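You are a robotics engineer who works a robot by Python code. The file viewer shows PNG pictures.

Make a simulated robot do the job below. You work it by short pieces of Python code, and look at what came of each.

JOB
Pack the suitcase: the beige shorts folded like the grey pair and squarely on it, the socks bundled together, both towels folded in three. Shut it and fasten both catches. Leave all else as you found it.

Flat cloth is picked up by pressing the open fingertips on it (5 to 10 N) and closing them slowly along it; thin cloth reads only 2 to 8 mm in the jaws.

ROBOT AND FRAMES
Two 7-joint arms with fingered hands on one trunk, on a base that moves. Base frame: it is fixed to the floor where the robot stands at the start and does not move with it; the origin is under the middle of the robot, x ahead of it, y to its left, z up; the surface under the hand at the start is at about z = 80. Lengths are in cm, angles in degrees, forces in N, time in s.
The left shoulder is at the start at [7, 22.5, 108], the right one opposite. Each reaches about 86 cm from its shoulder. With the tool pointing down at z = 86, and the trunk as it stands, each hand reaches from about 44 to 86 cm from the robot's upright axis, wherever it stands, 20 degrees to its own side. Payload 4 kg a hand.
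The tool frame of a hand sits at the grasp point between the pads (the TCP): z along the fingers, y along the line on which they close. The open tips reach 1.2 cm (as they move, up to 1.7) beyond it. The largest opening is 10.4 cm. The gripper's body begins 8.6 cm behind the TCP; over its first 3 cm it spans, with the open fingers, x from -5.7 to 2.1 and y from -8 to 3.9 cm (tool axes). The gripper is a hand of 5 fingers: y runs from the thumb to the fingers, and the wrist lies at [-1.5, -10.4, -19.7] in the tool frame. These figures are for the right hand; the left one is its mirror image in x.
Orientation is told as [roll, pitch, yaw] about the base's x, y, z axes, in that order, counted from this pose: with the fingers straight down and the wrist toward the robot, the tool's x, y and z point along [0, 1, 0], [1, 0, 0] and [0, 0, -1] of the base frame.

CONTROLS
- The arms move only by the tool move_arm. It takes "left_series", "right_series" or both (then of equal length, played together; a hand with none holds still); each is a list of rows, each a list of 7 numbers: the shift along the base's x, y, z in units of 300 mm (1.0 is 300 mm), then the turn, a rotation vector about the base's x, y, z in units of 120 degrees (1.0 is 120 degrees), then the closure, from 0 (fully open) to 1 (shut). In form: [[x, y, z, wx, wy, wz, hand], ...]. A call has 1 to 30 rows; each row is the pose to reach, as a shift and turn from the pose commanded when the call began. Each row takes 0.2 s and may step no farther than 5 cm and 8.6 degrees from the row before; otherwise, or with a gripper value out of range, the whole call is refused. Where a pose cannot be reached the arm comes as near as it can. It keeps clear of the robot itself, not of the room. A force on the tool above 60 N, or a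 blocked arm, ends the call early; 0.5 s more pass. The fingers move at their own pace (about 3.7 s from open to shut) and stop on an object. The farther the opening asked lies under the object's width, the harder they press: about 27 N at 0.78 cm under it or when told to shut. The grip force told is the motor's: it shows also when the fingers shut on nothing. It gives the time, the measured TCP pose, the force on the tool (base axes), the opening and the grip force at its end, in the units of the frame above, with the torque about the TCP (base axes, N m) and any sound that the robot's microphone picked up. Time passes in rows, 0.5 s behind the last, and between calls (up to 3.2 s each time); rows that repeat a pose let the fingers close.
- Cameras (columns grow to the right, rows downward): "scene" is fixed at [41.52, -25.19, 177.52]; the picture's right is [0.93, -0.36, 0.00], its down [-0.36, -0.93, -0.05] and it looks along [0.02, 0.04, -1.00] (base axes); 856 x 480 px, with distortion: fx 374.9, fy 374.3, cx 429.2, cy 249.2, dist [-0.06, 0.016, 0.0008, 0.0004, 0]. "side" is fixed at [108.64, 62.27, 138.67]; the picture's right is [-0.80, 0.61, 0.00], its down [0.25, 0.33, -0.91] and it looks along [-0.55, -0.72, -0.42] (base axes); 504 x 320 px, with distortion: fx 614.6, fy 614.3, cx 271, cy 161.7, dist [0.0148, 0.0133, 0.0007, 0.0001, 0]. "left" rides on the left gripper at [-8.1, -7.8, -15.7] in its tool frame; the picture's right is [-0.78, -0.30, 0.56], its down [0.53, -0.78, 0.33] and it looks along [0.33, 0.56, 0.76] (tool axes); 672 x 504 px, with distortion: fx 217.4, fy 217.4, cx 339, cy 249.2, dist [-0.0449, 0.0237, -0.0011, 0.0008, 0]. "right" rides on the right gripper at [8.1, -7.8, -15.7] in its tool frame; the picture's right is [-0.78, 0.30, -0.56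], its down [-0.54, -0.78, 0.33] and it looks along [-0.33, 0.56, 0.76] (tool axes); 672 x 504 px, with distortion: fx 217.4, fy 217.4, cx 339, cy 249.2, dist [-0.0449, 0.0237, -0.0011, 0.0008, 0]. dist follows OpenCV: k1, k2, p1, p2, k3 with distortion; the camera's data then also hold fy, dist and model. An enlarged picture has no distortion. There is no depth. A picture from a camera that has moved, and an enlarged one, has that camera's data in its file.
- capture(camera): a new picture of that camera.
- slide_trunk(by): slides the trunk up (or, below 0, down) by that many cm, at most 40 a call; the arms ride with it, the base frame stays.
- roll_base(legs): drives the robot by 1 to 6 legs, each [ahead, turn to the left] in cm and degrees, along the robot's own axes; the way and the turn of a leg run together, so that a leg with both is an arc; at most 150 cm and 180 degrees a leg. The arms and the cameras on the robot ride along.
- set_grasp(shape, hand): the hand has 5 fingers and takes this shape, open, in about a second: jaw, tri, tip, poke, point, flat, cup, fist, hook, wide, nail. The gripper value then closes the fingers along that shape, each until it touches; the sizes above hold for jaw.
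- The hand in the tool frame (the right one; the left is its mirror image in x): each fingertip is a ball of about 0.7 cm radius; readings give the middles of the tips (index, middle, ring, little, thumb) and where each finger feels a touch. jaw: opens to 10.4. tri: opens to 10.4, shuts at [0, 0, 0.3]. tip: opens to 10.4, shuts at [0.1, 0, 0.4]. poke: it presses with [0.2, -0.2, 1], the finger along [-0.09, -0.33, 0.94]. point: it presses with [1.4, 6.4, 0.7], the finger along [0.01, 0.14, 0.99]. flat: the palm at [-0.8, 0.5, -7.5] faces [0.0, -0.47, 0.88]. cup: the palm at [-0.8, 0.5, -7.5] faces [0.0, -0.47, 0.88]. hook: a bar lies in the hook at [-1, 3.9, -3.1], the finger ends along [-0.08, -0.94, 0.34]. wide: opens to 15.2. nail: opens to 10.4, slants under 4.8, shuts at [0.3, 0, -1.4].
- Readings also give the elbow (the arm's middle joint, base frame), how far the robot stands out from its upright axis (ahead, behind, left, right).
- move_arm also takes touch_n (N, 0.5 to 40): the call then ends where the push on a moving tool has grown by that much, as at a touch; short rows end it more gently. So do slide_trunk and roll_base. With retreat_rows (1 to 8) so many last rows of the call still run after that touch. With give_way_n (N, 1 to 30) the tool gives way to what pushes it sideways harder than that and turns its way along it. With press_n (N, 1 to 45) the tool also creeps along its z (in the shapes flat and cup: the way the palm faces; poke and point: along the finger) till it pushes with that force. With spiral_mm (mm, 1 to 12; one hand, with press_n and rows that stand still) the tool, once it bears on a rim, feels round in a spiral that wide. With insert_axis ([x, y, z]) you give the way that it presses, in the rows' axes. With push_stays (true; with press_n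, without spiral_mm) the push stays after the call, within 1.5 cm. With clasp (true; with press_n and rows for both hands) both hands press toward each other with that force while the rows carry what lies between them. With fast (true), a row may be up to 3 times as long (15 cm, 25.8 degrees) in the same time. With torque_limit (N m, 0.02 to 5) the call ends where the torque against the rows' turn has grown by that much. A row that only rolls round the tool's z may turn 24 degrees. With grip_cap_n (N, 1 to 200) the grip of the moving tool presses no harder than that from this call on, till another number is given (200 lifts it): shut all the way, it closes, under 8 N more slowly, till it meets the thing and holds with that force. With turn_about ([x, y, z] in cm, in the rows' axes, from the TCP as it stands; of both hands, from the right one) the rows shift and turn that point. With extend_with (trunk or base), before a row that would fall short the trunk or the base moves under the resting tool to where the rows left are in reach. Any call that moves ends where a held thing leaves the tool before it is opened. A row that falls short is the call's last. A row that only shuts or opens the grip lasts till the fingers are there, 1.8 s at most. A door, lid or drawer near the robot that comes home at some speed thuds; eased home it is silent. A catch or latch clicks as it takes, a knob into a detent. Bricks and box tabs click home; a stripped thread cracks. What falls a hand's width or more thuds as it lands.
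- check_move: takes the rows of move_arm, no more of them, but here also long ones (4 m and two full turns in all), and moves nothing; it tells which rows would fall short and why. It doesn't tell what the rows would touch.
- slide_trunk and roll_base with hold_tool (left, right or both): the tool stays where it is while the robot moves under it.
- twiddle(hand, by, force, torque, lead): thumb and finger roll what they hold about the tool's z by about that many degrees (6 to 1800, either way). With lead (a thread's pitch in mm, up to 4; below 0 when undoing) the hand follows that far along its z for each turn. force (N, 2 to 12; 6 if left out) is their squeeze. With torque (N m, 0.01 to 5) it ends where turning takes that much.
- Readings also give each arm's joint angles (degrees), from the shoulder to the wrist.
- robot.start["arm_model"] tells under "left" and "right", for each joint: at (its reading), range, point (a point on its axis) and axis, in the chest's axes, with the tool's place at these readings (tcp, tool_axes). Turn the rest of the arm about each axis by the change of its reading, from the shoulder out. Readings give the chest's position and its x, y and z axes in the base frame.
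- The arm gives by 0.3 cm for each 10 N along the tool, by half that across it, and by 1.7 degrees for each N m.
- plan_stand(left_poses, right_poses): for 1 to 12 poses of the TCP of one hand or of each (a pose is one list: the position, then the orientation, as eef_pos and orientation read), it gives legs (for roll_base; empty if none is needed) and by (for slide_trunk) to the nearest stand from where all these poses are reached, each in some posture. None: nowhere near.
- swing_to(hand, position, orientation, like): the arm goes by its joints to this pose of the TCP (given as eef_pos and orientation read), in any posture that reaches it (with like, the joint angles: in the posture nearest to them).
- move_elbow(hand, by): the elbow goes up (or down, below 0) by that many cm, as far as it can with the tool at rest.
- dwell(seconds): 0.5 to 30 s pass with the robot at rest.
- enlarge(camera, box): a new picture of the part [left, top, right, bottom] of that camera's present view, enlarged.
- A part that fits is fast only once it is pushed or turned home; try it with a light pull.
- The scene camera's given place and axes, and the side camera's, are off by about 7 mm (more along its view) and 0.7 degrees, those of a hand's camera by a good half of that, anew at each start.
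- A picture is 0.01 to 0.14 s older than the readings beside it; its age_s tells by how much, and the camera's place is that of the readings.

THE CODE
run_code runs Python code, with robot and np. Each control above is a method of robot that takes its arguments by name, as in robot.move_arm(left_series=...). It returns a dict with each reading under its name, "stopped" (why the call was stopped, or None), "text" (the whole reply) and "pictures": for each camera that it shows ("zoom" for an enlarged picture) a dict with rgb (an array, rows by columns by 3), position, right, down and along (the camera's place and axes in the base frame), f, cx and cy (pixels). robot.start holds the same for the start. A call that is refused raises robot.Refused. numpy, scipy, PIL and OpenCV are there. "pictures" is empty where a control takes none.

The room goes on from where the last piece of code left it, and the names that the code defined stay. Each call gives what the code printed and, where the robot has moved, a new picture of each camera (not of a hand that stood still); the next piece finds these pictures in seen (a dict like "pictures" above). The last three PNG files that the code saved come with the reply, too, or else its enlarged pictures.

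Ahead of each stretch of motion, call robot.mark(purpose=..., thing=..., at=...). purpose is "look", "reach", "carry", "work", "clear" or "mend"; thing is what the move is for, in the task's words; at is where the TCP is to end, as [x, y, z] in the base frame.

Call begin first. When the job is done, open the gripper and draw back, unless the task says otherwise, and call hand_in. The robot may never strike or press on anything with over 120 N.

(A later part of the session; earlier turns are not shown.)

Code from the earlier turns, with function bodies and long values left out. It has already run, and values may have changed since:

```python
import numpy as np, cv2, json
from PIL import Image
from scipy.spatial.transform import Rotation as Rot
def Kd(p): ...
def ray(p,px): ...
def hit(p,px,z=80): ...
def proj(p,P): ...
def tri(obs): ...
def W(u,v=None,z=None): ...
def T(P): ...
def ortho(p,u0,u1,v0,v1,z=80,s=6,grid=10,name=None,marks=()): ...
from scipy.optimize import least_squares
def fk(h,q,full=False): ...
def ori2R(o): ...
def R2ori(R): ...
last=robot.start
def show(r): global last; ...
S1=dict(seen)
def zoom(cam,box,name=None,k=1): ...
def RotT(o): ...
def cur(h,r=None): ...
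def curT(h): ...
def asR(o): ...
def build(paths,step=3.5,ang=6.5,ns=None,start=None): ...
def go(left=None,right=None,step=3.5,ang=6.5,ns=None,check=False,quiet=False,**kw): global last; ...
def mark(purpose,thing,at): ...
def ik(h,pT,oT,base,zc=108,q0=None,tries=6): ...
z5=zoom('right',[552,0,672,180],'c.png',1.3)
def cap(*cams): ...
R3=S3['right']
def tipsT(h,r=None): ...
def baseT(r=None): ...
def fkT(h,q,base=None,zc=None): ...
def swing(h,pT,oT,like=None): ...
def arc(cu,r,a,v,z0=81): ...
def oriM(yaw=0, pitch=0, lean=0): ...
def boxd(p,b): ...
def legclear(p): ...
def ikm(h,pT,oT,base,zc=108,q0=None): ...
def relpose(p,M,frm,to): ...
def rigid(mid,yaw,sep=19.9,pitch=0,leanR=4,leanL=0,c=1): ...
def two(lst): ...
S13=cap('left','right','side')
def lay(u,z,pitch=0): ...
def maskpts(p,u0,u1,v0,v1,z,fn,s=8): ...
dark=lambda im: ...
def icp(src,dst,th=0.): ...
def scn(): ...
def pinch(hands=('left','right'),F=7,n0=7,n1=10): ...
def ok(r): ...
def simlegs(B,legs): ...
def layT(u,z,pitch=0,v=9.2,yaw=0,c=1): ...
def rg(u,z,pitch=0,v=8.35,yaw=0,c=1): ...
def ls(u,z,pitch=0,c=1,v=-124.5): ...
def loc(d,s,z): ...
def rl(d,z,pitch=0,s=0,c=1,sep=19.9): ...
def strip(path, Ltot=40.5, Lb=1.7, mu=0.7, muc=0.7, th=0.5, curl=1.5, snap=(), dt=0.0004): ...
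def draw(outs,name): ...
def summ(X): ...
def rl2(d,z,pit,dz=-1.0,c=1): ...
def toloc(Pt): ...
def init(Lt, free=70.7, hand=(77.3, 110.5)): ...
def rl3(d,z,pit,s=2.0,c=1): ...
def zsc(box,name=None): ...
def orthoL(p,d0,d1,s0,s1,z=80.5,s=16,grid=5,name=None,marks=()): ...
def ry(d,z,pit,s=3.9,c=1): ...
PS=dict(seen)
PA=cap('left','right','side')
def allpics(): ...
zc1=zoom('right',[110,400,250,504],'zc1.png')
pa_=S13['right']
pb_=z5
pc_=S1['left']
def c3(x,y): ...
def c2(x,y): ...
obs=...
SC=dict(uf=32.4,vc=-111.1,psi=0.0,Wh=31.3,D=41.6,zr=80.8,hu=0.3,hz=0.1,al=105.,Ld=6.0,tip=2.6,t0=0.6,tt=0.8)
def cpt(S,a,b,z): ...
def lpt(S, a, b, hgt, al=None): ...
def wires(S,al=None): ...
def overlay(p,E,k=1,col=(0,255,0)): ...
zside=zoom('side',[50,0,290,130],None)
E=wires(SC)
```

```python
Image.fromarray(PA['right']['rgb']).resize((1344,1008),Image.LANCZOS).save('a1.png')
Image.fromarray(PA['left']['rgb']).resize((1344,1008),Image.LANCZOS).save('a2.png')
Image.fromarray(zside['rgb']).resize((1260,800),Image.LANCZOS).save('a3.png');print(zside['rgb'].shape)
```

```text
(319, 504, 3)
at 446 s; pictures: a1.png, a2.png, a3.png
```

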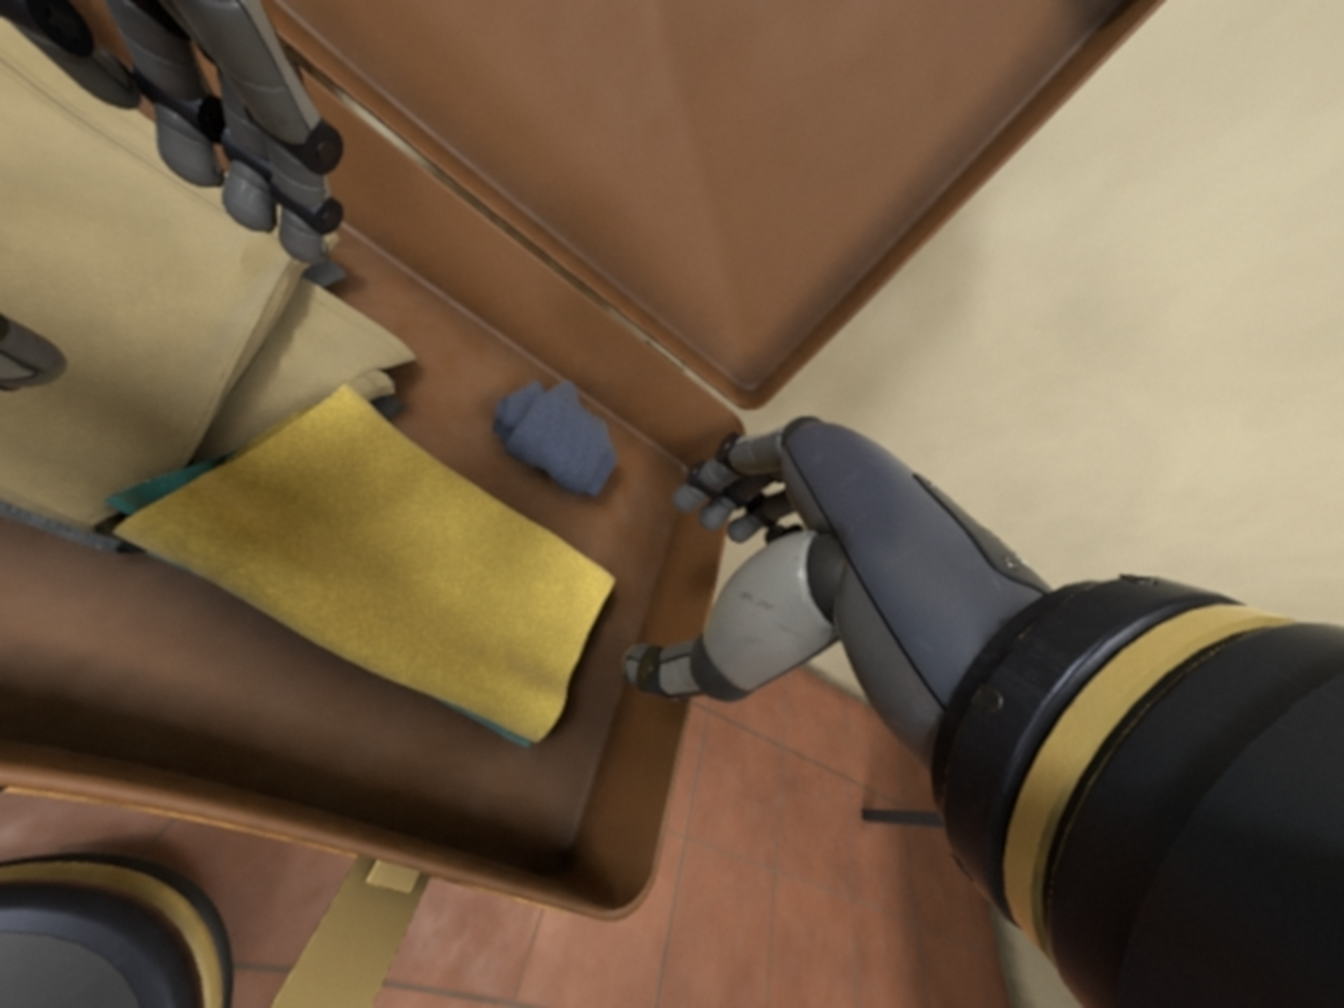

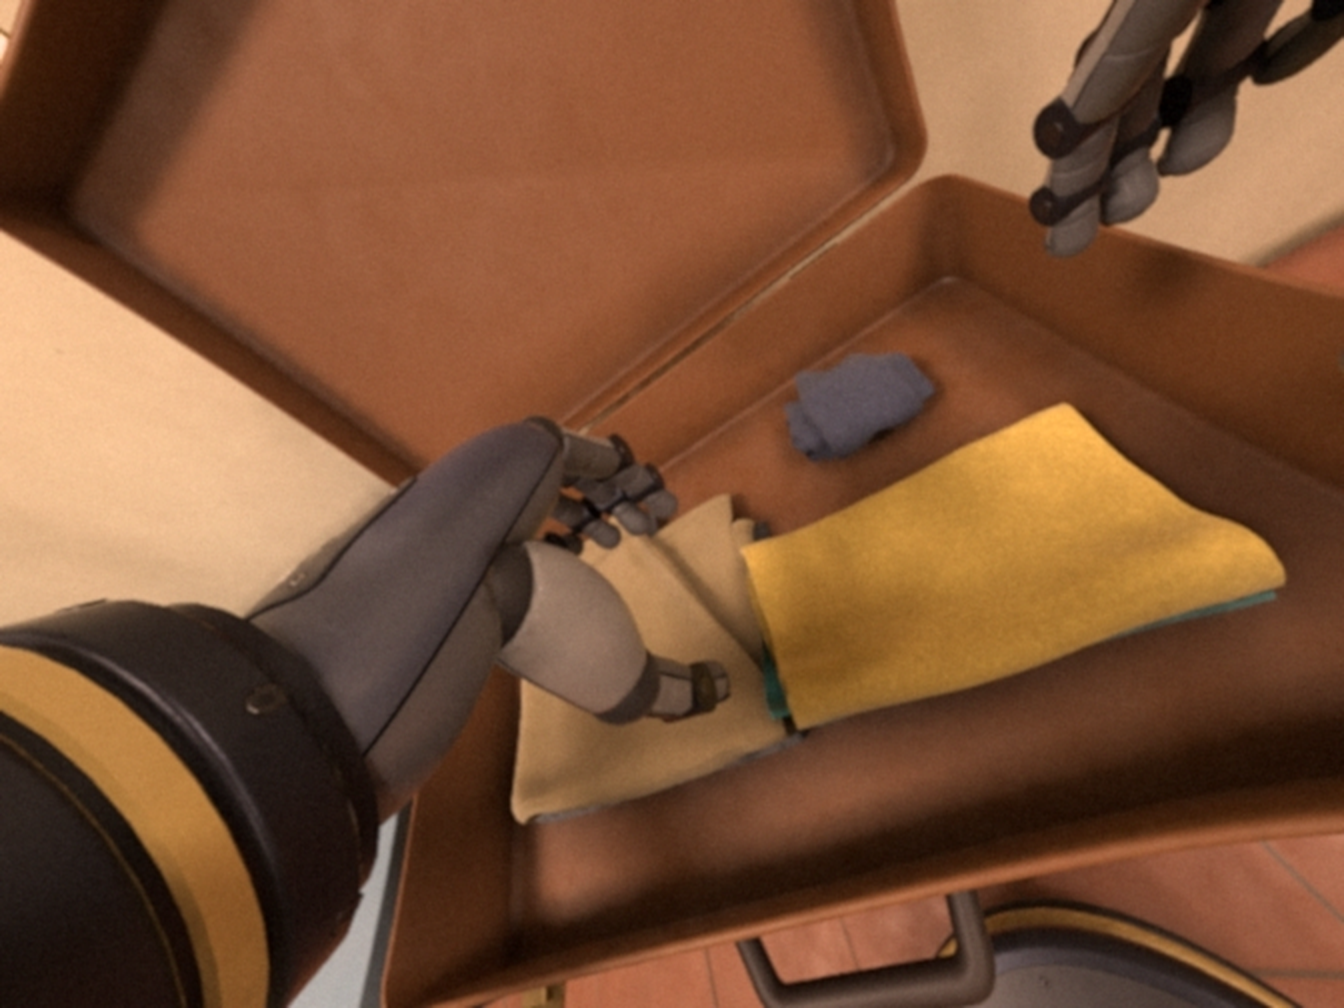

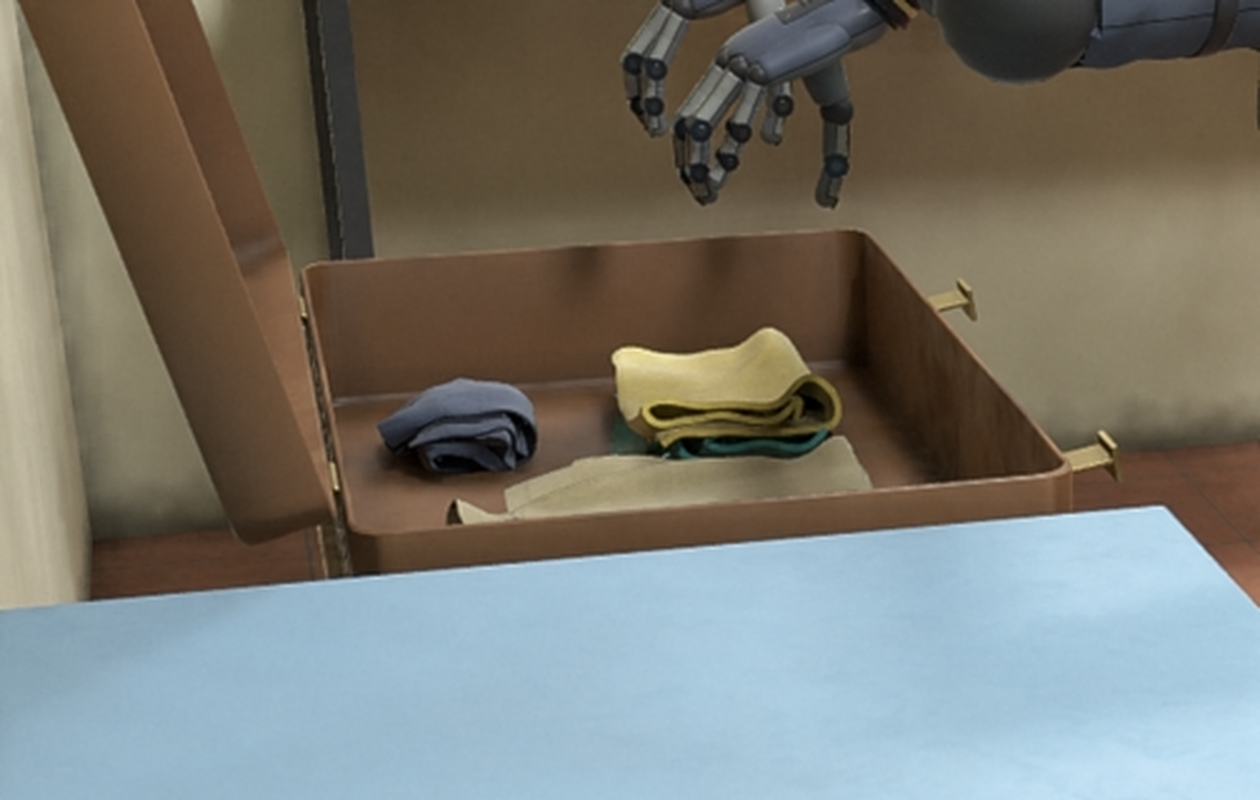

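```python
OB=[]
def addo(p,cam,k,d):
    for nm,pts in d.items():
        for x,y in pts: OB.append((p,cam,nm,((x+0.5)/k-0.5,(y+0.5)/k-0.5)))
addo(PA['right'],'right',2,dict(LR=[(1164,3),(1000,163),(780,388)],BR=[(722,555),(685,720),(660,850)],BF=[(10,786),(330,843),(560,903)],H=[(345,97),(500,220),(710,388)]))
addo(PA['left'],'left',2,dict(LL=[(10,238),(200,358),(385,484)],LR=[(897,10),(922,110)],BR=[(1000,190),(1150,238),(1330,298)],BL=[(410,810),(388,960)],BF=[(520,990),(750,935),(1000,882),(1330,830)],H=[(590,425),(750,303),(890,200)]))
addo(PS['right'],'right',2,dict(LT=[(1203,3),(1232,68),(1262,140)],LR=[(1210,268),(1100,338),(915,460)],BR=[(745,660),(725,780),(690,970)],H=[(330,277),(500,388),(665,493)],kRR=[(1259,41)]))
addo(PS['left'],'left',2,dict(LT=[(98,3),(55,118),(20,195)],LL=[(60,298),(200,377),(395,488)],BL=[(572,680),(600,850),(620,990)],H=[(690,497),(850,390),(1085,237)],kLR=[(50,24)],kLL=[(22,96)]))
addo(pa_,'right',2,dict(LT=[(790,3),(905,135),(1100,362),(1165,437)],LR=[(1160,483),(1000,547)],LL=[(400,5),(365,320)],BR=[(802,680),(780,830),(752,1000)],tL=[(928,111)],tR=[(1008,206)],kRL=[(1115,354)],kRR=[(1144,387)]))
addo(pb_,'right',2,dict(LT=[(575,3),(705,305),(840,622),(925,825)],LR=[(860,942),(735,1008)],tL=[(668,46)],tR=[(757,263)],kRL=[(873,613)],kRR=[(906,692)]))
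addo(zside,'side',2.5,dict(BR=[(340,261),(600,245),(830,230)],BF=[(880,250),(1060,455)],BL=[(400,531),(1020,478)],LL=[(148,3),(240,270),(300,430)],LR=[(197,3),(280,235)],LLo=[(25,3),(130,270),(228,520)],H=[(303,308),(334,476)]))
for nm,px in (('tL',c3(165,338)),('tR',c3(222,263)),('kRL',c3(331,147))): OB.append((pc_,'left',nm,px))
SC.update(kb=20.5,kw=2.0,ktip=1.6,kt=1.0,tw=4.0)
def feat(S,nm):
    Wh,D,zr=S['Wh'],S['D'],S['zr'];g=0.2
    if nm=='LT': return lpt(S,0,-Wh,g),lpt(S,0,Wh,g)
    if nm=='LR': return lpt(S,0,-Wh,g),lpt(S,D,-Wh,g)
    if nm=='LL': return lpt(S,0,Wh,g),lpt(S,D,Wh,g)
    if nm=='LLo': return lpt(S,0,Wh,S['Ld']),lpt(S,D,Wh,S['Ld'])
    if nm=='BR': return cpt(S,0,-Wh,zr),cpt(S,D,-Wh,zr)
    if nm=='BL': return cpt(S,0,Wh,zr),cpt(S,D,Wh,zr)
    if nm=='BF': return cpt(S,0,-Wh,zr),cpt(S,0,Wh,zr)
    if nm=='H': return cpt(S,D+S['hu'],-Wh,zr+S['hz']),cpt(S,D+S['hu'],Wh,zr+S['hz'])
    if nm[0]=='t': return lpt(S,-S['tip'],S['tw']*(1 if nm[1]=='L' else -1),S['t0']),
    if nm[0]=='k': return lpt(S,-S['ktip'],S['kb']*(1 if nm[1]=='L' else -1)+S['kw']*(1 if nm[2]=='L' else -1),S['kt']),
def corr(p,cam,x):
    # x: 3 shifts (cm) and 3 turns (deg) in the physical camera's axes
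    A=np.array([p['right'],p['down'],p['along']]).T;A0=p.get('A0',A)
    Rm=Rot.from_rotvec(A0@np.radians(x[3:])).as_matrix();q=dict(p);q['position']=p['position']+A0@x[:3]
    for k in ('right','down','along'): q[k]=Rm@p[k]
    return q
print([ (k,np.round(pb_[k]-R3[k],3)) for k in ('right','down','along')],np.round(zside['along']-PA['side']['along'],3))
RY=[ray(p,px)[0]/np.linalg.norm(ray(p,px)[0]) for p,cam,nm,px in OB]
keys=['uf','vc','psi','Wh','D','zr','hu','hz','al','Ld','tip','t0','tw','kb','kw','ktip','kt']
sig=dict(uf=3,vc=3,psi=2,Wh=3,D=3,zr=2,hu=0.3,hz=0.2,al=5,Ld=2,tip=2,t0=1.5,tw=1,kb=2,kw=1,ktip=2,kt=1.5)
S0=dict(SC);cams=['left','right','side']
def unpack(x):
    S=dict(S0);S.update({k:x[i] for i,k in enumerate(keys)});return S,{c:x[len(keys)+6*i:len(keys)+6*i+6] for i,c in enumerate(cams)}
def res(x):
    S,C=unpack(x);r=[]
    for (p,cam,nm,px),ry_ in zip(OB,RY):
        A=np.array([p['right'],p['down'],p['along']]).T;o=p['position']+A@C[cam][:3];d=Rot.from_rotvec(A@np.radians(C[cam][3:])).apply(ry_)
        f=[W(q) for q in feat(S,nm)];sg=0.0008 if cam=='side' else 0.004
        if len(f)==2:
            n=np.cross(f[0]-o,f[1]-o);n/=np.linalg.norm(n);r.append(n@d/sg)
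        else:
            w=f[0]-o;w/=np.linalg.norm(w);r+=list(np.cross(w,d)/sg)
    r+=[(S[k]-S0[k])/sig[k] for k in keys]
    for c in cams: r+=list(C[c][:3]/(0.6 if c=='side' else 0.3))+list(C[c][3:]/(0.6 if c=='side' else 0.3))
    return np.array(r)
so=least_squares(res,np.r_[[S0[k] for k in keys],np.zeros(18)],loss='soft_l1')
SC,CC=unpack(so.x);cov=np.linalg.inv(so.jac.T@so.jac)
print({k:(round(SC[k],2),round(np.sqrt(cov[i,i]),2)) for i,k in enumerate(keys)});print({c:v.round(2) for c,v in CC.items()},np.sqrt(np.mean(so.fun**2)))
print('hinge',feat(SC,'H'),'tab',feat(SC,'tL'),feat(SC,'tR'))
```

```text
[('right', array([0., 0., 0.])), ('down', array([0., 0., 0.])), ('along', array([0., 0., 0.]))] [0. 0. 0.]
{'uf': (np.float64(32.1), np.float64(0.25)), 'vc': (np.float64(-111.26), np.float64(0.3)), 'psi': (np.float64(-0.61), np.float64(0.17)), 'Wh': (np.float64(31.73), np.float64(0.12)), 'D': (np.float64(41.75), np.float64(0.33)), 'zr': (np.float64(81.21), np.float64(0.35)), 'hu': (np.float64(0.3), np.float64(0.3)), 'hz': (np.float64(0.06), np.float64(0.09)), 'al': (np.float64(104.0), np.float64(0.28)), 'Ld': (np.float64(5.57), np.float64(0.14)), 'tip': (np.float64(1.57), np.float64(0.13)), 't0': (np.float64(1.1), np.float64(0.37)), 'tw': (np.float64(3.86), np.float64(0.1)), 'kb': (np.float64(19.91), np.float64(0.27)), 'kw': (np.float64(2.0), np.float64(0.09)), 'ktip': (np.float64(0.96), np.float64(0.16)), 'kt': (np.float64(0.76), np.float64(0.41))}
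{'left': array([ 0.27, -0.21,  0.41,  0.06,  0.21, -0.35]), 'right': array([-0.07, -0.01, -0.47, -0.14,  0.48, -0.27]), 'side': array([-0.35,  0.15, -0.31, -0.23, -0.03, -0.52])} 0.6421207427728776
hinge (array([  73.81291603, -143.43159696,   81.27410048]), array([ 74.49097171, -79.98493501,  81.27410048])) tab (array([  85.75599243, -107.97280454,  123.35489465]),) (array([  85.67350931, -115.69087131,  123.35489465]),)
at 446 s; pictures: none, as the robot has not moved
```

```python
def cc(p,cam): return corr(p,cam,CC[cam])
def hitb(p,px,b):
    o=T(p['position']);d=T(ray(p,px)[0]);n=cpt(SC,0,1,0)-cpt(SC,0,0,0);t=((cpt(SC,0,b,0)-o)@n)/(d@n);return o+t*d
def toC(Pt):
    x=np.array(Pt)-cpt(SC,0,0,0);ex=cpt(SC,1,0,0)-cpt(SC,0,0,0);ey=cpt(SC,0,1,0)-cpt(SC,0,0,0);return np.array([x@ex,x@ey,Pt[2]])
zk=zoom('side',[236,60,278,88],'zk.png',k=2.5);zk2=zoom('side',[212,32,254,60],'zk2.png',k=2.5)
Image.fromarray(S1['left']['rgb']).resize((1344,1008),Image.LANCZOS).save('a1.png')
print([l for l in last['text'].split('\n') if 'trunk' in l or 'stands' in l or 'chest' in l])
```

```text
['trunk travel left (down, up): [-58.3, 35.7]', 'stands out: [56.0, 27.0, 37.0, 58.0]', 'chest position: [-43.33, -103.27, 108.78]', 'chest axes: [[0.9291, -0.3698, -0.0003], [0.3698, 0.9291, 0.0003], [0.0002, -0.0004, 1.0]]']
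at 446 s; pictures: zk.png, zk2.png, a1.png
```

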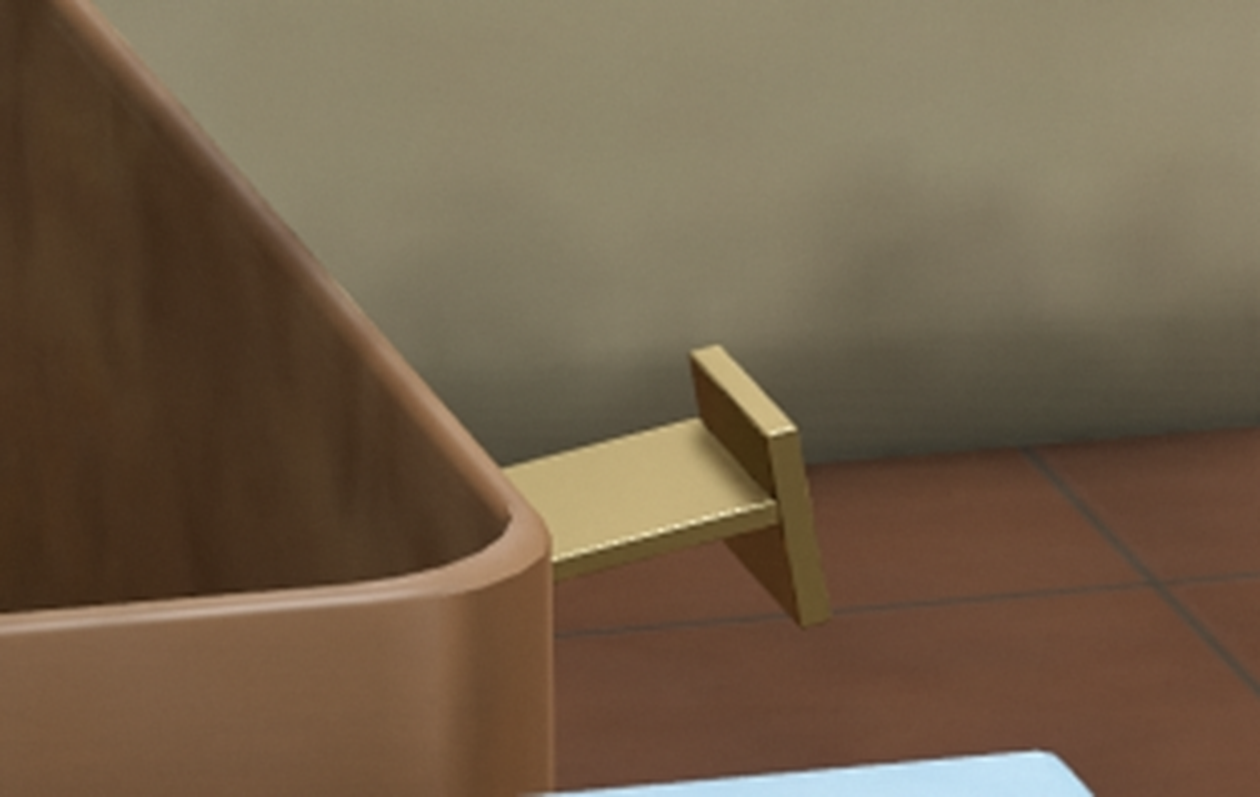

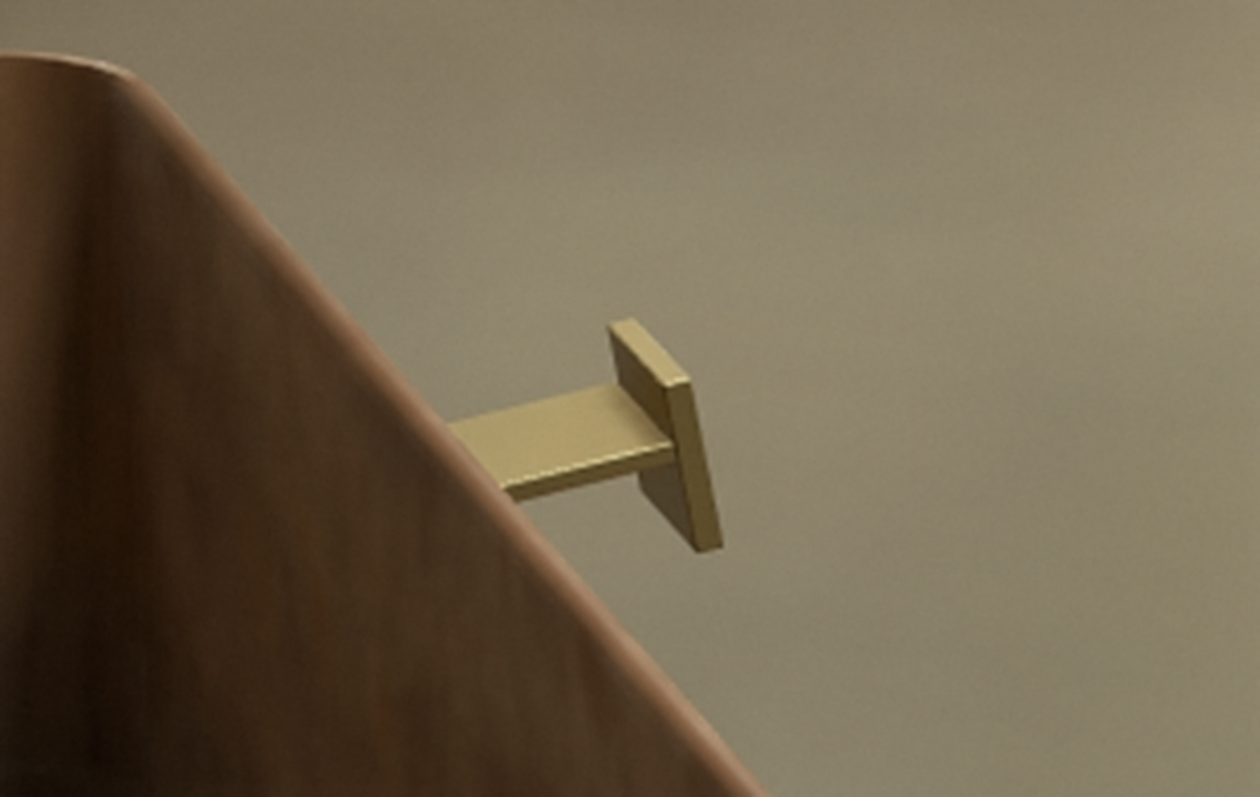

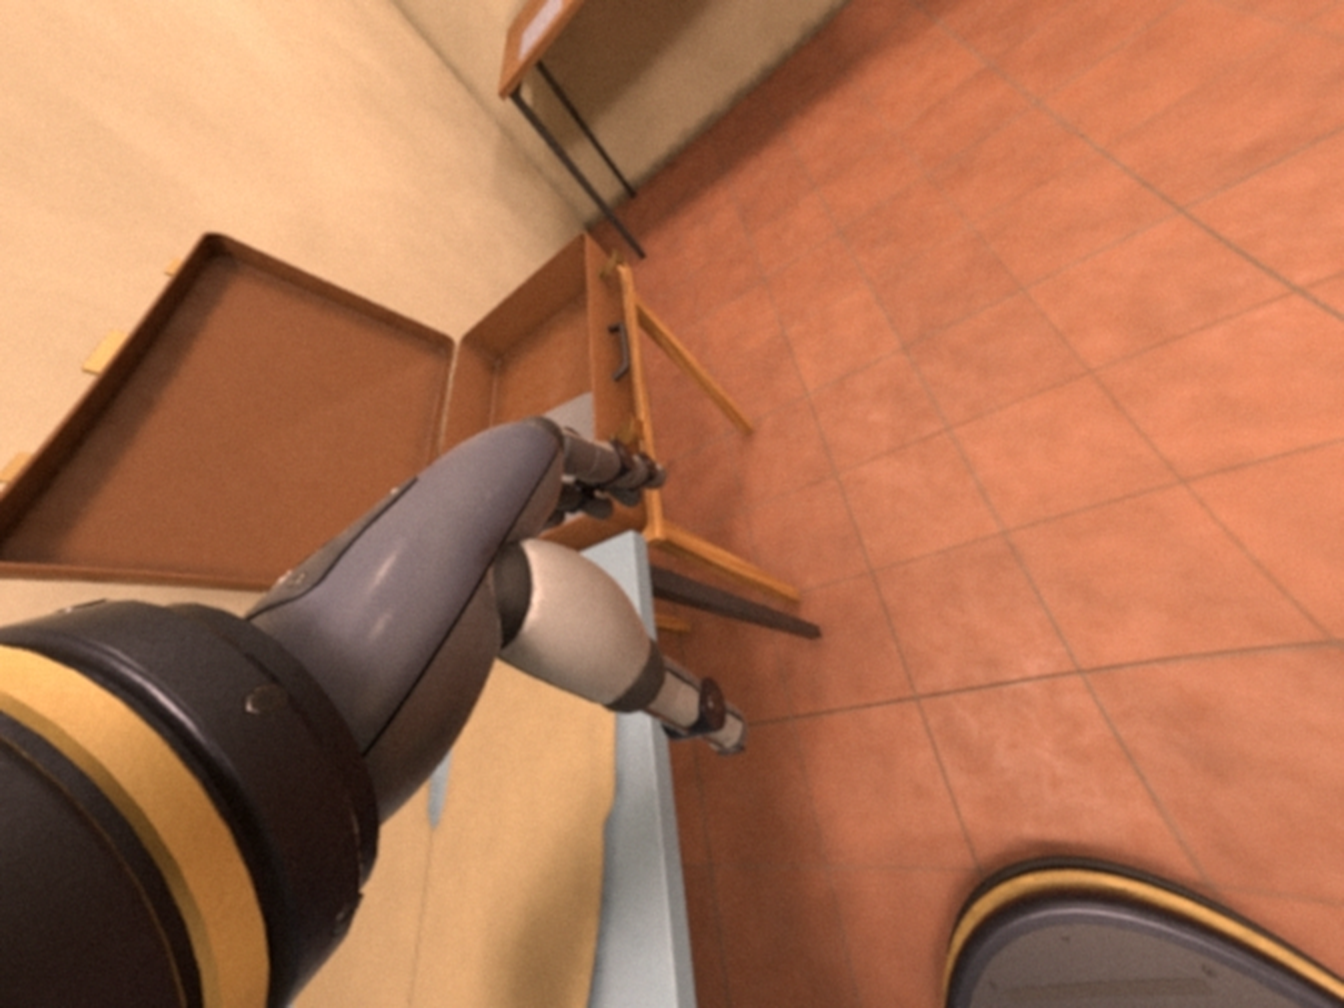

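```python
def k25(x,y): return ((x+0.5)/2.5-0.5,(y+0.5)/2.5-0.5)
for zz,b,pts in ((zk,19.9+1.7,dict(lipTopIn=(768,435),lipTopOut=(797,432),lipBotIn=(803,627),lipBotOut=(833,621),levTopEnd=(774,501),levBotEnd=(778,521),levTop=(554,560),levBot=(554,580))),
                 (zk2,-19.9+1.7,dict(lipTopIn=(665,386),lipTopOut=(690,381),lipBotIn=(697,552),lipBotOut=(723,547),levTopEnd=(673,443),levBotEnd=(676,461),levTop=(503,487),levBot=(516,502)))):
    q=cc(zz,'side');print({k:toC(hitb(q,k25(*v),b))[[0,2]].round(2).tolist() for k,v in pts.items()})
# right catch seen from above by the right hand camera
q=cc(zc1,'right')
for zz in (76.5,77.5,78.5):
    print(zz,[toC(T(hit(q,px,zz)))[:2].round(2).tolist() for px in ((326,143),(502,190),(128,503),(366,503),(346,207),(450,231))])
PSI=SC['psi']
def tabpose(al,gam=0,rad=1.25,b=1.0,off=0.0,c=1,yaw=0):
    # TCP rad cm outside the lid's front wall, in the tab's mid plane (off: toward the lid's outer face)
    return (lpt(SC,-rad,b,SC['t0']+0.4+off,al),oriM(PSI+yaw,al-90+gam,0),c)
print([tabpose(a)[0].round(1) for a in (104,90,75,60,45,30,15,0)])
AL=(104,90,75,60,45,30,15,0)
for Bb,zc in (((12,-111,0),135),((10,-111,20),135),((6,-111,30),135),((6,-111,30),125),((2,-112,40),135),((-4.6,-112.3,55),135),((-10,-112,0),125),((-20,-112,0),125),((-28,-112,0),125),((-28,-112,0),110),((-20,-112,0),110),((-20,-122,30),125)):
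    q0=None;o=[]
    for a in AL:
        p_,M_,_=tabpose(a);m,q,el=ikm('right',p_,M_,Bb,zc,q0);q0=q;o.append(m)
    print(Bb,zc,o)
```

```text
{'lipTopIn': [-4.83, 79.61], 'lipTopOut': [-5.17, 79.62], 'lipBotIn': [-5.25, 77.29], 'lipBotOut': [-5.61, 77.34], 'levTopEnd': [-4.9, 78.82], 'levBotEnd': [-4.95, 78.58], 'levTop': [-2.29, 78.33], 'levBot': [-2.29, 78.09]}
{'lipTopIn': [-4.76, 79.62], 'lipTopOut': [-5.11, 79.67], 'lipBotIn': [-5.17, 77.33], 'lipBotOut': [-5.53, 77.37], 'levTopEnd': [-4.86, 78.84], 'levBotEnd': [-4.9, 78.59], 'levTop': [-2.52, 78.39], 'levBot': [-2.69, 78.17]}
76.5 [[-0.5, -18.58], [-0.49, -22.08], [-5.11, -18.69], [-4.7, -22.27], [-1.26, -19.5], [-1.23, -21.5]]
77.5 [[-0.43, -18.47], [-0.41, -21.86], [-4.88, -18.58], [-4.48, -22.04], [-1.16, -19.36], [-1.13, -21.29]]
78.5 [[-0.35, -18.37], [-0.34, -21.63], [-4.65, -18.47], [-4.26, -21.81], [-1.06, -19.22], [-1.03, -21.08]]
[array([  86. , -110.8,  122.9]), array([  75.6, -110.7,  124.6]), array([  64.3, -110.6,  123.5]), array([  53.8, -110.5,  119.5]), array([  44.6, -110.4,  112.9]), array([  37.4, -110.3,  104.2]), array([  32.7, -110.3,   93.9]), array([  30.9, -110.2,   82.7])]
(12, -111, 0) 135 [-1.2, 30.9, 24.6, 6.8, -3.9, -13.2, -19.8, -2.5]
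(10, -111, 20) 135 [24.8, 24.4, 14.5, -1.8, -5.9, -13.6, -19.9, -3.0]
(6, -111, 30) 135 [24.9, 24.3, 13.1, -3.1, -6.6, -13.2, -19.0, -2.5]
(6, -111, 30) 125 [22.0, 24.2, 19.5, -2.4, -5.6, -11.5, -18.7, -24.0]
(2, -112, 40) 135 [26.0, 24.3, 13.7, -3.8, -7.0, -13.4, -18.7, -2.0]
(-4.6, -112.3, 55) 135 [14.0, 30.2, 17.8, -3.9, -3.9, 14.9, 21.8, -0.8]
(-10, -112, 0) 125 [-17.1, -7.0, 25.8, 26.2, 16.1, 23.8, 24.7, 21.6]
(-20, -112, 0) 125 [-24.6, -14.0, -2.6, 33.5, 29.1, 24.2, 24.5, 17.1]
(-28, -112, 0) 125 [-31.0, -20.1, -8.4, 22.7, 36.5, 30.6, 24.6, -1.2]
(-28, -112, 0) 110 [-33.1, -22.7, -11.2, 10.1, 36.1, 26.2, 24.0, 24.3]
(-20, -112, 0) 110 [-27.0, -16.9, -5.9, 27.9, 26.8, 22.4, 24.8, 24.5]
(-20, -122, 30) 125 [-17.6, -7.6, 36.9, 24.4, 10.1, 21.0, 24.5, 18.9]
at 446 s; pictures: none, as the robot has not moved
```

```python
def scan(h,poses,Bb,zc,q0=None):
    o=[];Q=[]
    for p_,M_,_ in poses:
        m,q,el=ikm(h,p_,M_,Bb,zc,q0);q0=q;o.append(m);Q.append((q,el))
    return o,Q
for gam in (0,-8):
  for zc in (109,118,126):
    for Bb in ((12,-111,10),(12,-110,20),(10,-110,25),(8,-109,35),(11,-108,35)):
        o,Q=scan('right',[tabpose(a,gam) for a in (104,92,80,70)],Bb,zc)
        print(gam,zc,Bb,o,Q[0][0])
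def catchpose(side,a,z,pit=-90,c=0.0,yaw=0):
    # pose that puts the thumb tip's middle at (a, catch, z)
    M_=oriM(PSI+yaw,pit,0);b=(19.9 if side=='left' else -20.1)
    return (cpt(SC,a,b,z)-M_@np.array([0,-6+5.2*c,0.2]),M_,c)
for zc in (109,118,126):
    for bu in (-12,-18,-24):
        Bb=(bu,-111,0)
        print(zc,bu,scan('right',[tabpose(a,-4) for a in (80,70,55,40,20,0)],Bb,zc)[0],scan('right',[catchpose('right',-3.3,76),catchpose('right',-2,80.7)],Bb,zc)[0],scan('left',[catchpose('left',-3.3,76),catchpose('left',-2,80.7)],Bb,zc)[0])
```

```text
0 109 (12, -111, 10) [-4.4, 16.6, 24.5, 23.9] [118.  -5. -40.   7.  37. -93.  20.]
0 109 (12, -110, 20) [-2.0, -5.0, -12.3, 16.8] [ 119.    4.  -30.    7.   22. -100.   17.]
0 109 (10, -110, 25) [-2.0, -5.0, -12.4, -18.9] [120.  10. -32.   7.  21. -99.  15.]
0 109 (8, -109, 35) [-1.0, -6.1, -13.7, 5.5] [ 123.   22.  -56.    7.   39. -101.   13.]
0 109 (11, -108, 35) [16.4, 16.8, 8.3, 1.9] [ 135.   31. -123.   28.  104.  -99.   24.]
0 118 (12, -111, 10) [-1.7, 18.4, 24.5, 23.2] [111.  -6. -38.   7.  34. -91.  20.]
0 118 (12, -110, 20) [16.6, 24.2, 24.8, 15.2] [112.  18. -77.  31.  71. -98.  31.]
0 118 (10, -110, 25) [18.8, 24.4, 24.7, 14.3] [115.  23. -88.  31.  79. -96.  30.]
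0 118 (8, -109, 35) [13.3, 23.5, 16.8, 9.6] [ 114.   41.  -79.   42.   68. -102.   31.]
0 118 (11, -108, 35) [16.1, 21.4, 12.7, 5.4] [123.  48. -98.  56.  83. -99.  39.]
0 126 (12, -111, 10) [15.7, 24.5, 24.7, 15.4] [104.  -0. -69.  18.  63. -89.  27.]
0 126 (12, -110, 20) [19.5, 24.3, 24.6, 6.7] [102.  26. -75.  50.  69. -96.  40.]
0 126 (10, -110, 25) [18.7, 24.1, 24.5, 5.7] [101.  32. -73.  49.  67. -96.  39.]
0 126 (8, -109, 35) [20.0, 23.9, 20.5, 0.4] [107.  49. -83.  57.  73. -95.  40.]
0 126 (11, -108, 35) [23.1, 24.2, 14.8, -1.6] [117.  55. -99.  68.  82. -92.  46.]
-8 109 (12, -111, 10) [-2.5, 22.6, 24.7, 23.4] [118.  -7. -30.   7.  24. -90.  19.]
-8 109 (12, -110, 20) [9.2, 24.0, 22.7, 16.8] [121.   7. -74.  11.  64. -95.  21.]
-8 109 (10, -110, 25) [8.8, 23.6, 20.8, 14.5] [121.  12. -68.  11.  55. -96.  19.]
-8 109 (8, -109, 35) [17.2, 20.9, 12.5, 5.1] [126.  34. -93.  31.  74. -98.  26.]
-8 109 (11, -108, 35) [18.8, 17.3, 8.4, 1.4] [ 136.   41. -110.   48.   88.  -96.   35.]
-8 118 (12, -111, 10) [18.4, 24.4, 24.7, 18.0] [110.   0. -68.  20.  61. -90.  28.]
-8 118 (12, -110, 20) [14.4, 23.8, 24.6, 10.0] [ 104.   24.  -62.   50.   56. -101.   38.]
-8 118 (10, -110, 25) [14.1, 23.6, 24.5, 9.0] [ 104.   29.  -62.   49.   54. -101.   36.]
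-8 118 (8, -109, 35) [13.4, 21.9, 16.6, 4.1] [ 107.   46.  -68.   57.   59. -102.   36.]
-8 118 (11, -108, 35) [17.4, 22.1, 12.5, 0.0] [120.  53. -90.  68.  74. -98.  45.]
-8 126 (12, -111, 10) [24.9, 24.4, 24.5, 11.2] [ 98.  10. -65.  43.  56. -90.  39.]
-8 126 (12, -110, 20) [23.3, 24.4, 20.1, 2.4] [101.  32. -76.  62.  65. -92.  47.]
-8 126 (10, -110, 25) [24.1, 24.4, 19.4, 1.3] [102.  38. -78.  62.  66. -91.  46.]
-8 126 (8, -109, 35) [19.7, 23.4, 14.6, -1.6] [ 99.  53. -70.  68.  61. -95.  44.]
-8 126 (11, -108, 35) [23.4, 23.8, 9.0, -3.4] [111.  59. -89.  78.  72. -92.  51.]
109 -12 [-3.8, 26.6, 36.5, 19.4, -3.6, -14.7] [23.1, 25.1] [23.3, 25.5]
109 -18 [-7.4, 7.4, 38.0, 24.5, 18.1, 24.1] [23.5, 27.4] [23.6, 27.7]
109 -24 [-11.4, -3.9, 33.1, 30.1, 24.2, 24.2] [23.8, 27.7] [23.8, 28.1]
118 -12 [-1.3, 32.1, 28.7, 10.1, 24.2, 23.5] [22.1, 26.6] [29.4, 34.7]
118 -18 [-5.2, 22.9, 37.4, 20.5, 24.3, 23.5] [30.0, 35.1] [30.3, 35.6]
118 -24 [-9.3, -1.7, 35.7, 30.0, 24.3, 23.3] [29.7, 35.1] [27.2, 32.5]
126 -12 [13.0, 34.5, 26.8, 17.2, 24.3, 16.4] [19.2, 25.2] [19.3, 25.1]
126 -18 [-3.7, 24.4, 34.3, 26.0, 24.5, 12.7] [19.3, 25.0] [19.8, 25.4]
126 -24 [-8.1, -0.4, 32.1, 39.2, 29.1, -1.2] [15.1, 24.1] [15.1, 24.0]
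at 446 s; pictures: none, as the robot has not moved
```

```python
GAM=-5
Bn=tuple(float(x) for x in baseT());leg1=[15.5,22.0]
B1=tuple(float(x) for x in simlegs(Bn,[leg1])[0]);print(B1,simlegs(Bn,[leg1])[1])
print(scan('right',[tabpose(a,GAM) for a in (104,92,80,70)],B1,120))
print(scan('right',[tabpose(104,GAM,rad=r_) for r_ in (7,4)],B1,120))
preR=relpose(np.array([72,-112,131.]),oriM(PSI,-10,0),Bn,B1)
a=np.radians(Bn[2]);parkL=(np.array([Bn[0]+39*np.cos(a)-24*np.sin(a),Bn[1]+39*np.sin(a)+24*np.cos(a),100]),oriM(Bn[2]-12,-85,0),0.0)
print(preR[0],ikm('right',preR[0],preR[1],Bn,120),parkL[0],ikm('left',parkL[0],parkL[1],Bn,120))
mark('reach','suitcase lid, its tab',tabpose(104,GAM)[0])
ok(show(robot.slide_trunk(by=11.2)))
c=go(left=[parkL],right=[(preR[0],preR[1],0.68)],check=True)
```

```text
(10.6, -109.7, 20.6) 8.2
([23.1, 24.6, 24.6, 10.5], [(array([111.,  24., -85.,  43.,  76., -92.,  37.]), array([  56., -129.,  131.])), (array([122.,  40., -95.,  86.,  77., -90.,  63.]), array([  53., -139.,  134.])), (array([ 135.,   45., -105.,  114.,   74.,  -90.,   85.]), array([  49., -143.,  137.])), (array([ 147.,   42., -113.,  133.,   72.,  -92.,  105.]), array([  46., -142.,  141.]))])
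([-0.3, 15.6], [(array([114.,   6., -30.,   8.,  21., -94.,  16.]), array([  53., -120.,  135.])), (array([107.,  16., -55.,  31.,  47., -99.,  27.]), array([  56., -125.,  130.]))])
[  51.44288097 -137.40695435  131.        ] (16.7, array([128.,  43., -89.,  95.,  75., -98.,  67.]), array([  22., -156.,  136.])) [ 34.95011784 -89.23360584 100.        ] (16.6, array([  34.,   73., -103.,  127., -102.,  -91.,  131.]), array([ 10., -59., 110.]))
t=447.9 stop=None
 left T=[  44.  -114.5  102.1] oriT=[-2.2 -7.7 -0. ] F=[-0.9 -2.1  0.2] gap=6.76 grip=0.1 q=[88.7, 18.9, -88.1, 118.6, 45.0, -97.3, 97.8]
 right T=[  44.  -134.5  102.2] oriT=[ 2.1 -7.7  0.2] F=[-0.  -0.9 -1. ] gap=6.56 grip=0.0 q=[72.8, 64.5, -69.8, 133.0, 47.7, -77.7, 67.5]
 base T=[  -4.6 -112.3] head=-1.4 chest z=119.87
13 rows: left hand would fall short: row 5, 6, 7, 8, 9, 10, 11, 12, 13 (row 5: joint 4 at its end (1 is at the shoulder); short by 1.0 cm and 3.0 degrees; another posture of the arm reaches the last pose; with extend_with the robot looks for a place from which the rows are in reach)
left fingertips at the last pose, as now bent (base frame): [[1.9, -96.7, 104.1], [2.9, -95.2, 104.1], [3.5, -93.7, 104.2], [3.2, -91.8, 104.2], [1.6, -95.8, 95.9]]
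right fingertips at the last pose, as now bent (base frame): [[3.7, -148.9, 131.4], [2.5, -150.2, 131.4], [1.4, -151.4, 131.8], [0.2, -152.3, 133.0], [-2.6, -143.9, 130.1]]
at 448 s; pictures: scene, right, left, side
```

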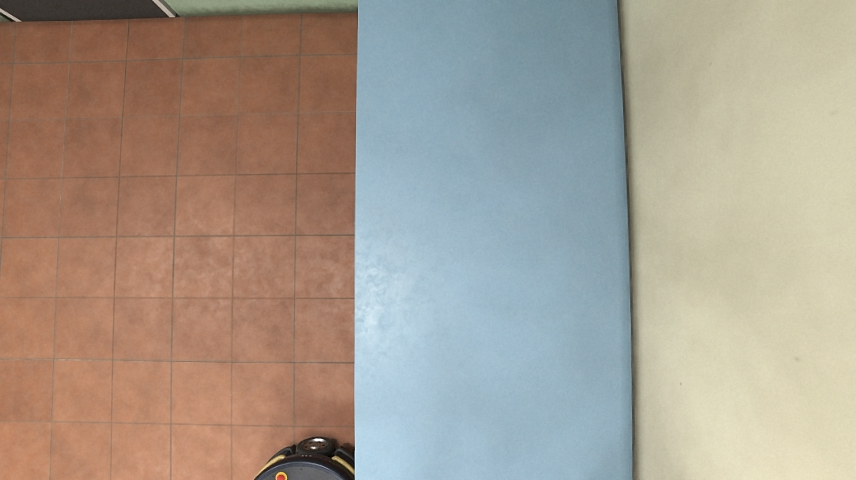

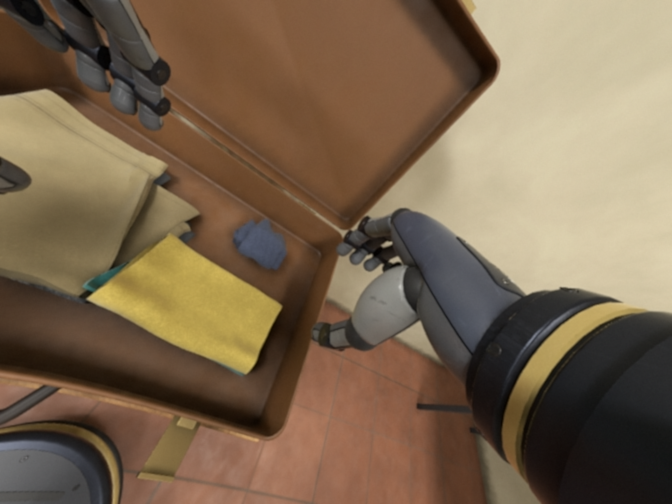

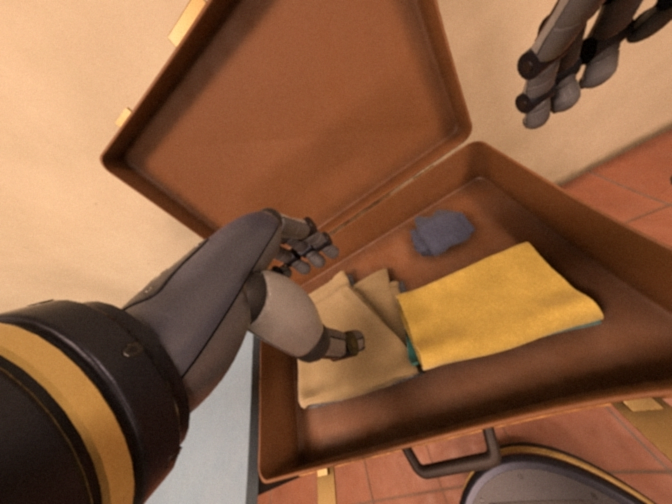

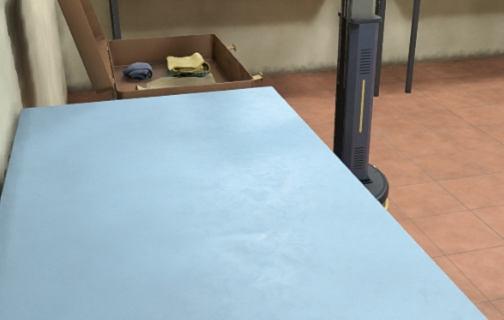

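```python
PB=cap('left','right')
B2=(-17,-114.7,0)
def seqq(h,poses,Bb,zc,q0):
    for p_,M_,_ in poses:
        m,q,el=ikm(h,p_,M_,Bb,zc,q0);q0=q;print('  ',np.round(p_,0),m,q,el)
    return q0
q=seqq('right',[tabpose(a,GAM) for a in (104,92,80,70)],B1,120,[128,43,-89,95,75,-98,67])
q=seqq('right',[tabpose(a,GAM) for a in (70,60,50,40,30,20,10,0)],B2,120,[110,15,-70,50,60,-70,40])
q=seqq('right',[catchpose('right',-6,76),catchpose('right',-2,80.7)],B2,120,q)
a=np.radians(Bn[2]);parkL=(np.array([Bn[0]+42*np.cos(a)-36*np.sin(a),Bn[1]+42*np.sin(a)+36*np.cos(a),98]),oriM(Bn[2],-25,0),0.35)
print(ikm('left',parkL[0],parkL[1],Bn,120,[88,19,-88,118,45,-97,98]))
c=go(left=[parkL],right=[(preR[0],preR[1],0.68)],check=True)
```

```text
[  86. -111.  123.] 25.0 [113.  24. -90.  43.  80. -90.  38.] [  56. -129.  132.]
   [  77. -111.  125.] 24.8 [122.  40. -95.  86.  77. -90.  63.] [  53. -139.  134.]
   [  68. -111.  124.] 24.6 [ 135.   45. -105.  114.   74.  -90.   85.] [  49. -143.  137.]
   [  61. -111.  122.] 10.5 [ 147.   42. -113.  133.   72.  -92.  105.] [  46. -142.  141.]
   [  61. -111.  122.] 19.9 [105.  -3. -86.  44.  50. -63.  57.] [  22. -133.  129.]
   [  54. -110.  119.] 32.1 [102.   9. -90.  80.  31. -74.  80.] [  22. -140.  127.]
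   [  47. -110.  115.] 28.3 [ 98.  13. -95. 100.  15. -87.  94.] [  22. -142.  124.]
   [  42. -110.  110.] 17.5 [ 76.  13. -89. 110. -16. -97.  87.] [  22. -143.  112.]
   [  37. -110.  104.] 24.2 [ 49.  12. -83. 111. -51. -91.  79.] [  15. -142.   99.]
   [  34. -110.   97.] 24.8 [ 39.  13. -90. 101. -73. -90.  91.] [  10. -142.   95.]
   [  32. -110.   90.] 24.6 [ 28.   9. -89.  82. -94. -90. 107.] [   5. -141.   91.]
   [  31. -110.   83.] 19.9 [  16.   -3.  -71.   49. -122.  -93.  131.] [  -0. -134.   89.]
   [  26. -131.   82.] 25.2 [   3.   31.  -65.   81. -119.  -90.  136.] [  -8. -153.   91.]
   [  30. -131.   87.] 32.4 [   6.   34.  -63.   89. -115.  -83.  132.] [  -6. -154.   92.]
(1.4, array([  78.,  105., -102.,  143.,    7.,  -38.,   82.]), array([ -3., -57., 121.]))
11 rows: left hand would fall short: row 6, 7, 8, 9, 10, 11 (row 6: joint 4 at its end (1 is at the shoulder); short by 2.3 cm and 1.0 degrees; another posture of the arm reaches the last pose; with extend_with the robot looks for a place from which the rows are in reach)
left fingertips at the last pose, as now bent (base frame): [[12.3, -87.8, 99.4], [12.9, -86.1, 99.5], [13.5, -84.6, 99.8], [13.3, -83.0, 100.9], [5.5, -84.4, 96.0]]
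right fingertips at the last pose, as now bent (base frame): [[3.7, -148.9, 131.4], [2.5, -150.2, 131.4], [1.4, -151.4, 131.8], [0.2, -152.3, 133.0], [-2.6, -143.9, 130.1]]
at 448 s; pictures: scene, side
```

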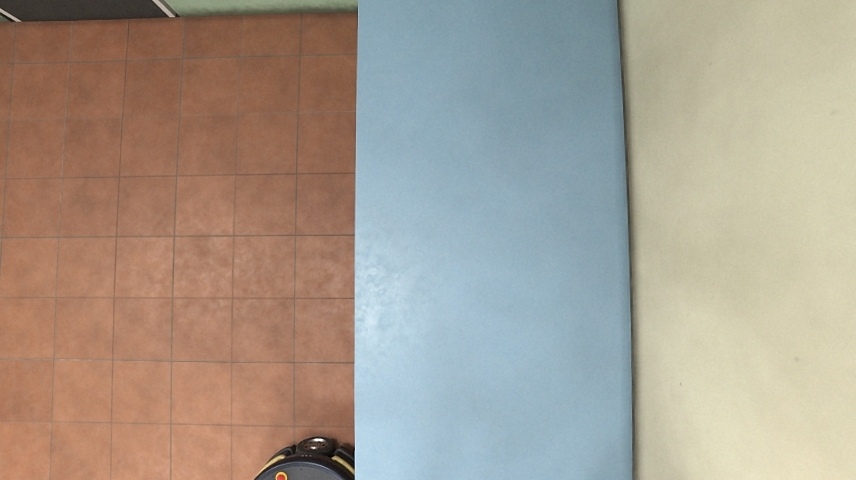

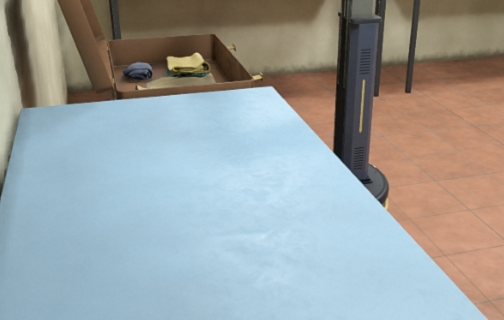

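```python
def rel(Bb,d,s,z):
    a=np.radians(Bb[2]);return np.array([Bb[0]+d*np.cos(a)-s*np.sin(a),Bb[1]+d*np.sin(a)+s*np.cos(a),z])
R0p=curT('right')[0]
Lp=[(rel(Bn,52,22,99),oriM(Bn[2]+5,-12,0),0.35),(rel(Bn,47,44,96),oriM(Bn[2]+12,-15,0),0.35)]
Rp=[((R0p+preR[0])/2+[2,0,0],oriM(-11,-9,1),0.5),(preR[0],preR[1],0.68)]
c=go(left=Lp,right=Rp,check=True)
if 'every row' in c['text']:
    ok(go(left=Lp,right=Rp))
    ok(show(robot.roll_base(legs=[leg1])))
```

```text
14 rows: every row is in reach
left fingertips at the last pose, as now bent (base frame): [[20.4, -81.5, 96.8], [20.7, -79.7, 96.8], [21.0, -78.1, 97.1], [20.7, -76.7, 98.3], [12.6, -79.5, 94.7]]
right fingertips at the last pose, as now bent (base frame): [[3.7, -148.9, 131.4], [2.5, -150.2, 131.4], [1.4, -151.4, 131.8], [0.2, -152.3, 133.0], [-2.6, -143.9, 130.1]]
t=451.3 stop=None
 left T=[ 43.4 -69.4  96. ] oriT=[  0.  -15.2  10.3] F=[ 0.5 -1.9  0.8] gap=6.76 grip=0.1 q=[79.1, 96.9, -96.0, 126.5, 31.1, -44.2, 69.4]
 right T=[  51.4 -137.4  131.1] oriT=[  0.1  -9.8 -22.6] F=[-0.1 -0.3 -1. ] gap=3.28 grip=0.1 q=[117.8, 42.3, -75.1, 94.7, 67.7, -105.8, 63.6]
 base T=[  -4.6 -112.3] head=-1.4 chest z=120.04
 >> left joints allow a turn about the tool's z of: [20.0, -120.0] | right joints allow a turn about the tool's z of: [90.0, -130.0] | stops so far: 2
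t=453.5 stop=None
 left T=[ 38.9 -52.   96.1] oriT=[  0.1 -15.4  32.9] F=[-0.  -1.4  0.9] gap=6.76 grip=0.0 q=[79.1, 96.7, -95.9, 126.7, 30.5, -44.9, 70.2]
 right T=[  71.8 -112.1  131.2] oriT=[ 0.2 -9.9 -0.6] F=[ 1.1 -0.  -1. ] gap=3.36 grip=0.1 q=[117.7, 42.3, -75.0, 94.7, 67.7, -105.9, 63.6]
 base T=[  10.2 -109.2] head=20.8 chest z=120.04
at 454 s; pictures: scene, right, left, side
```

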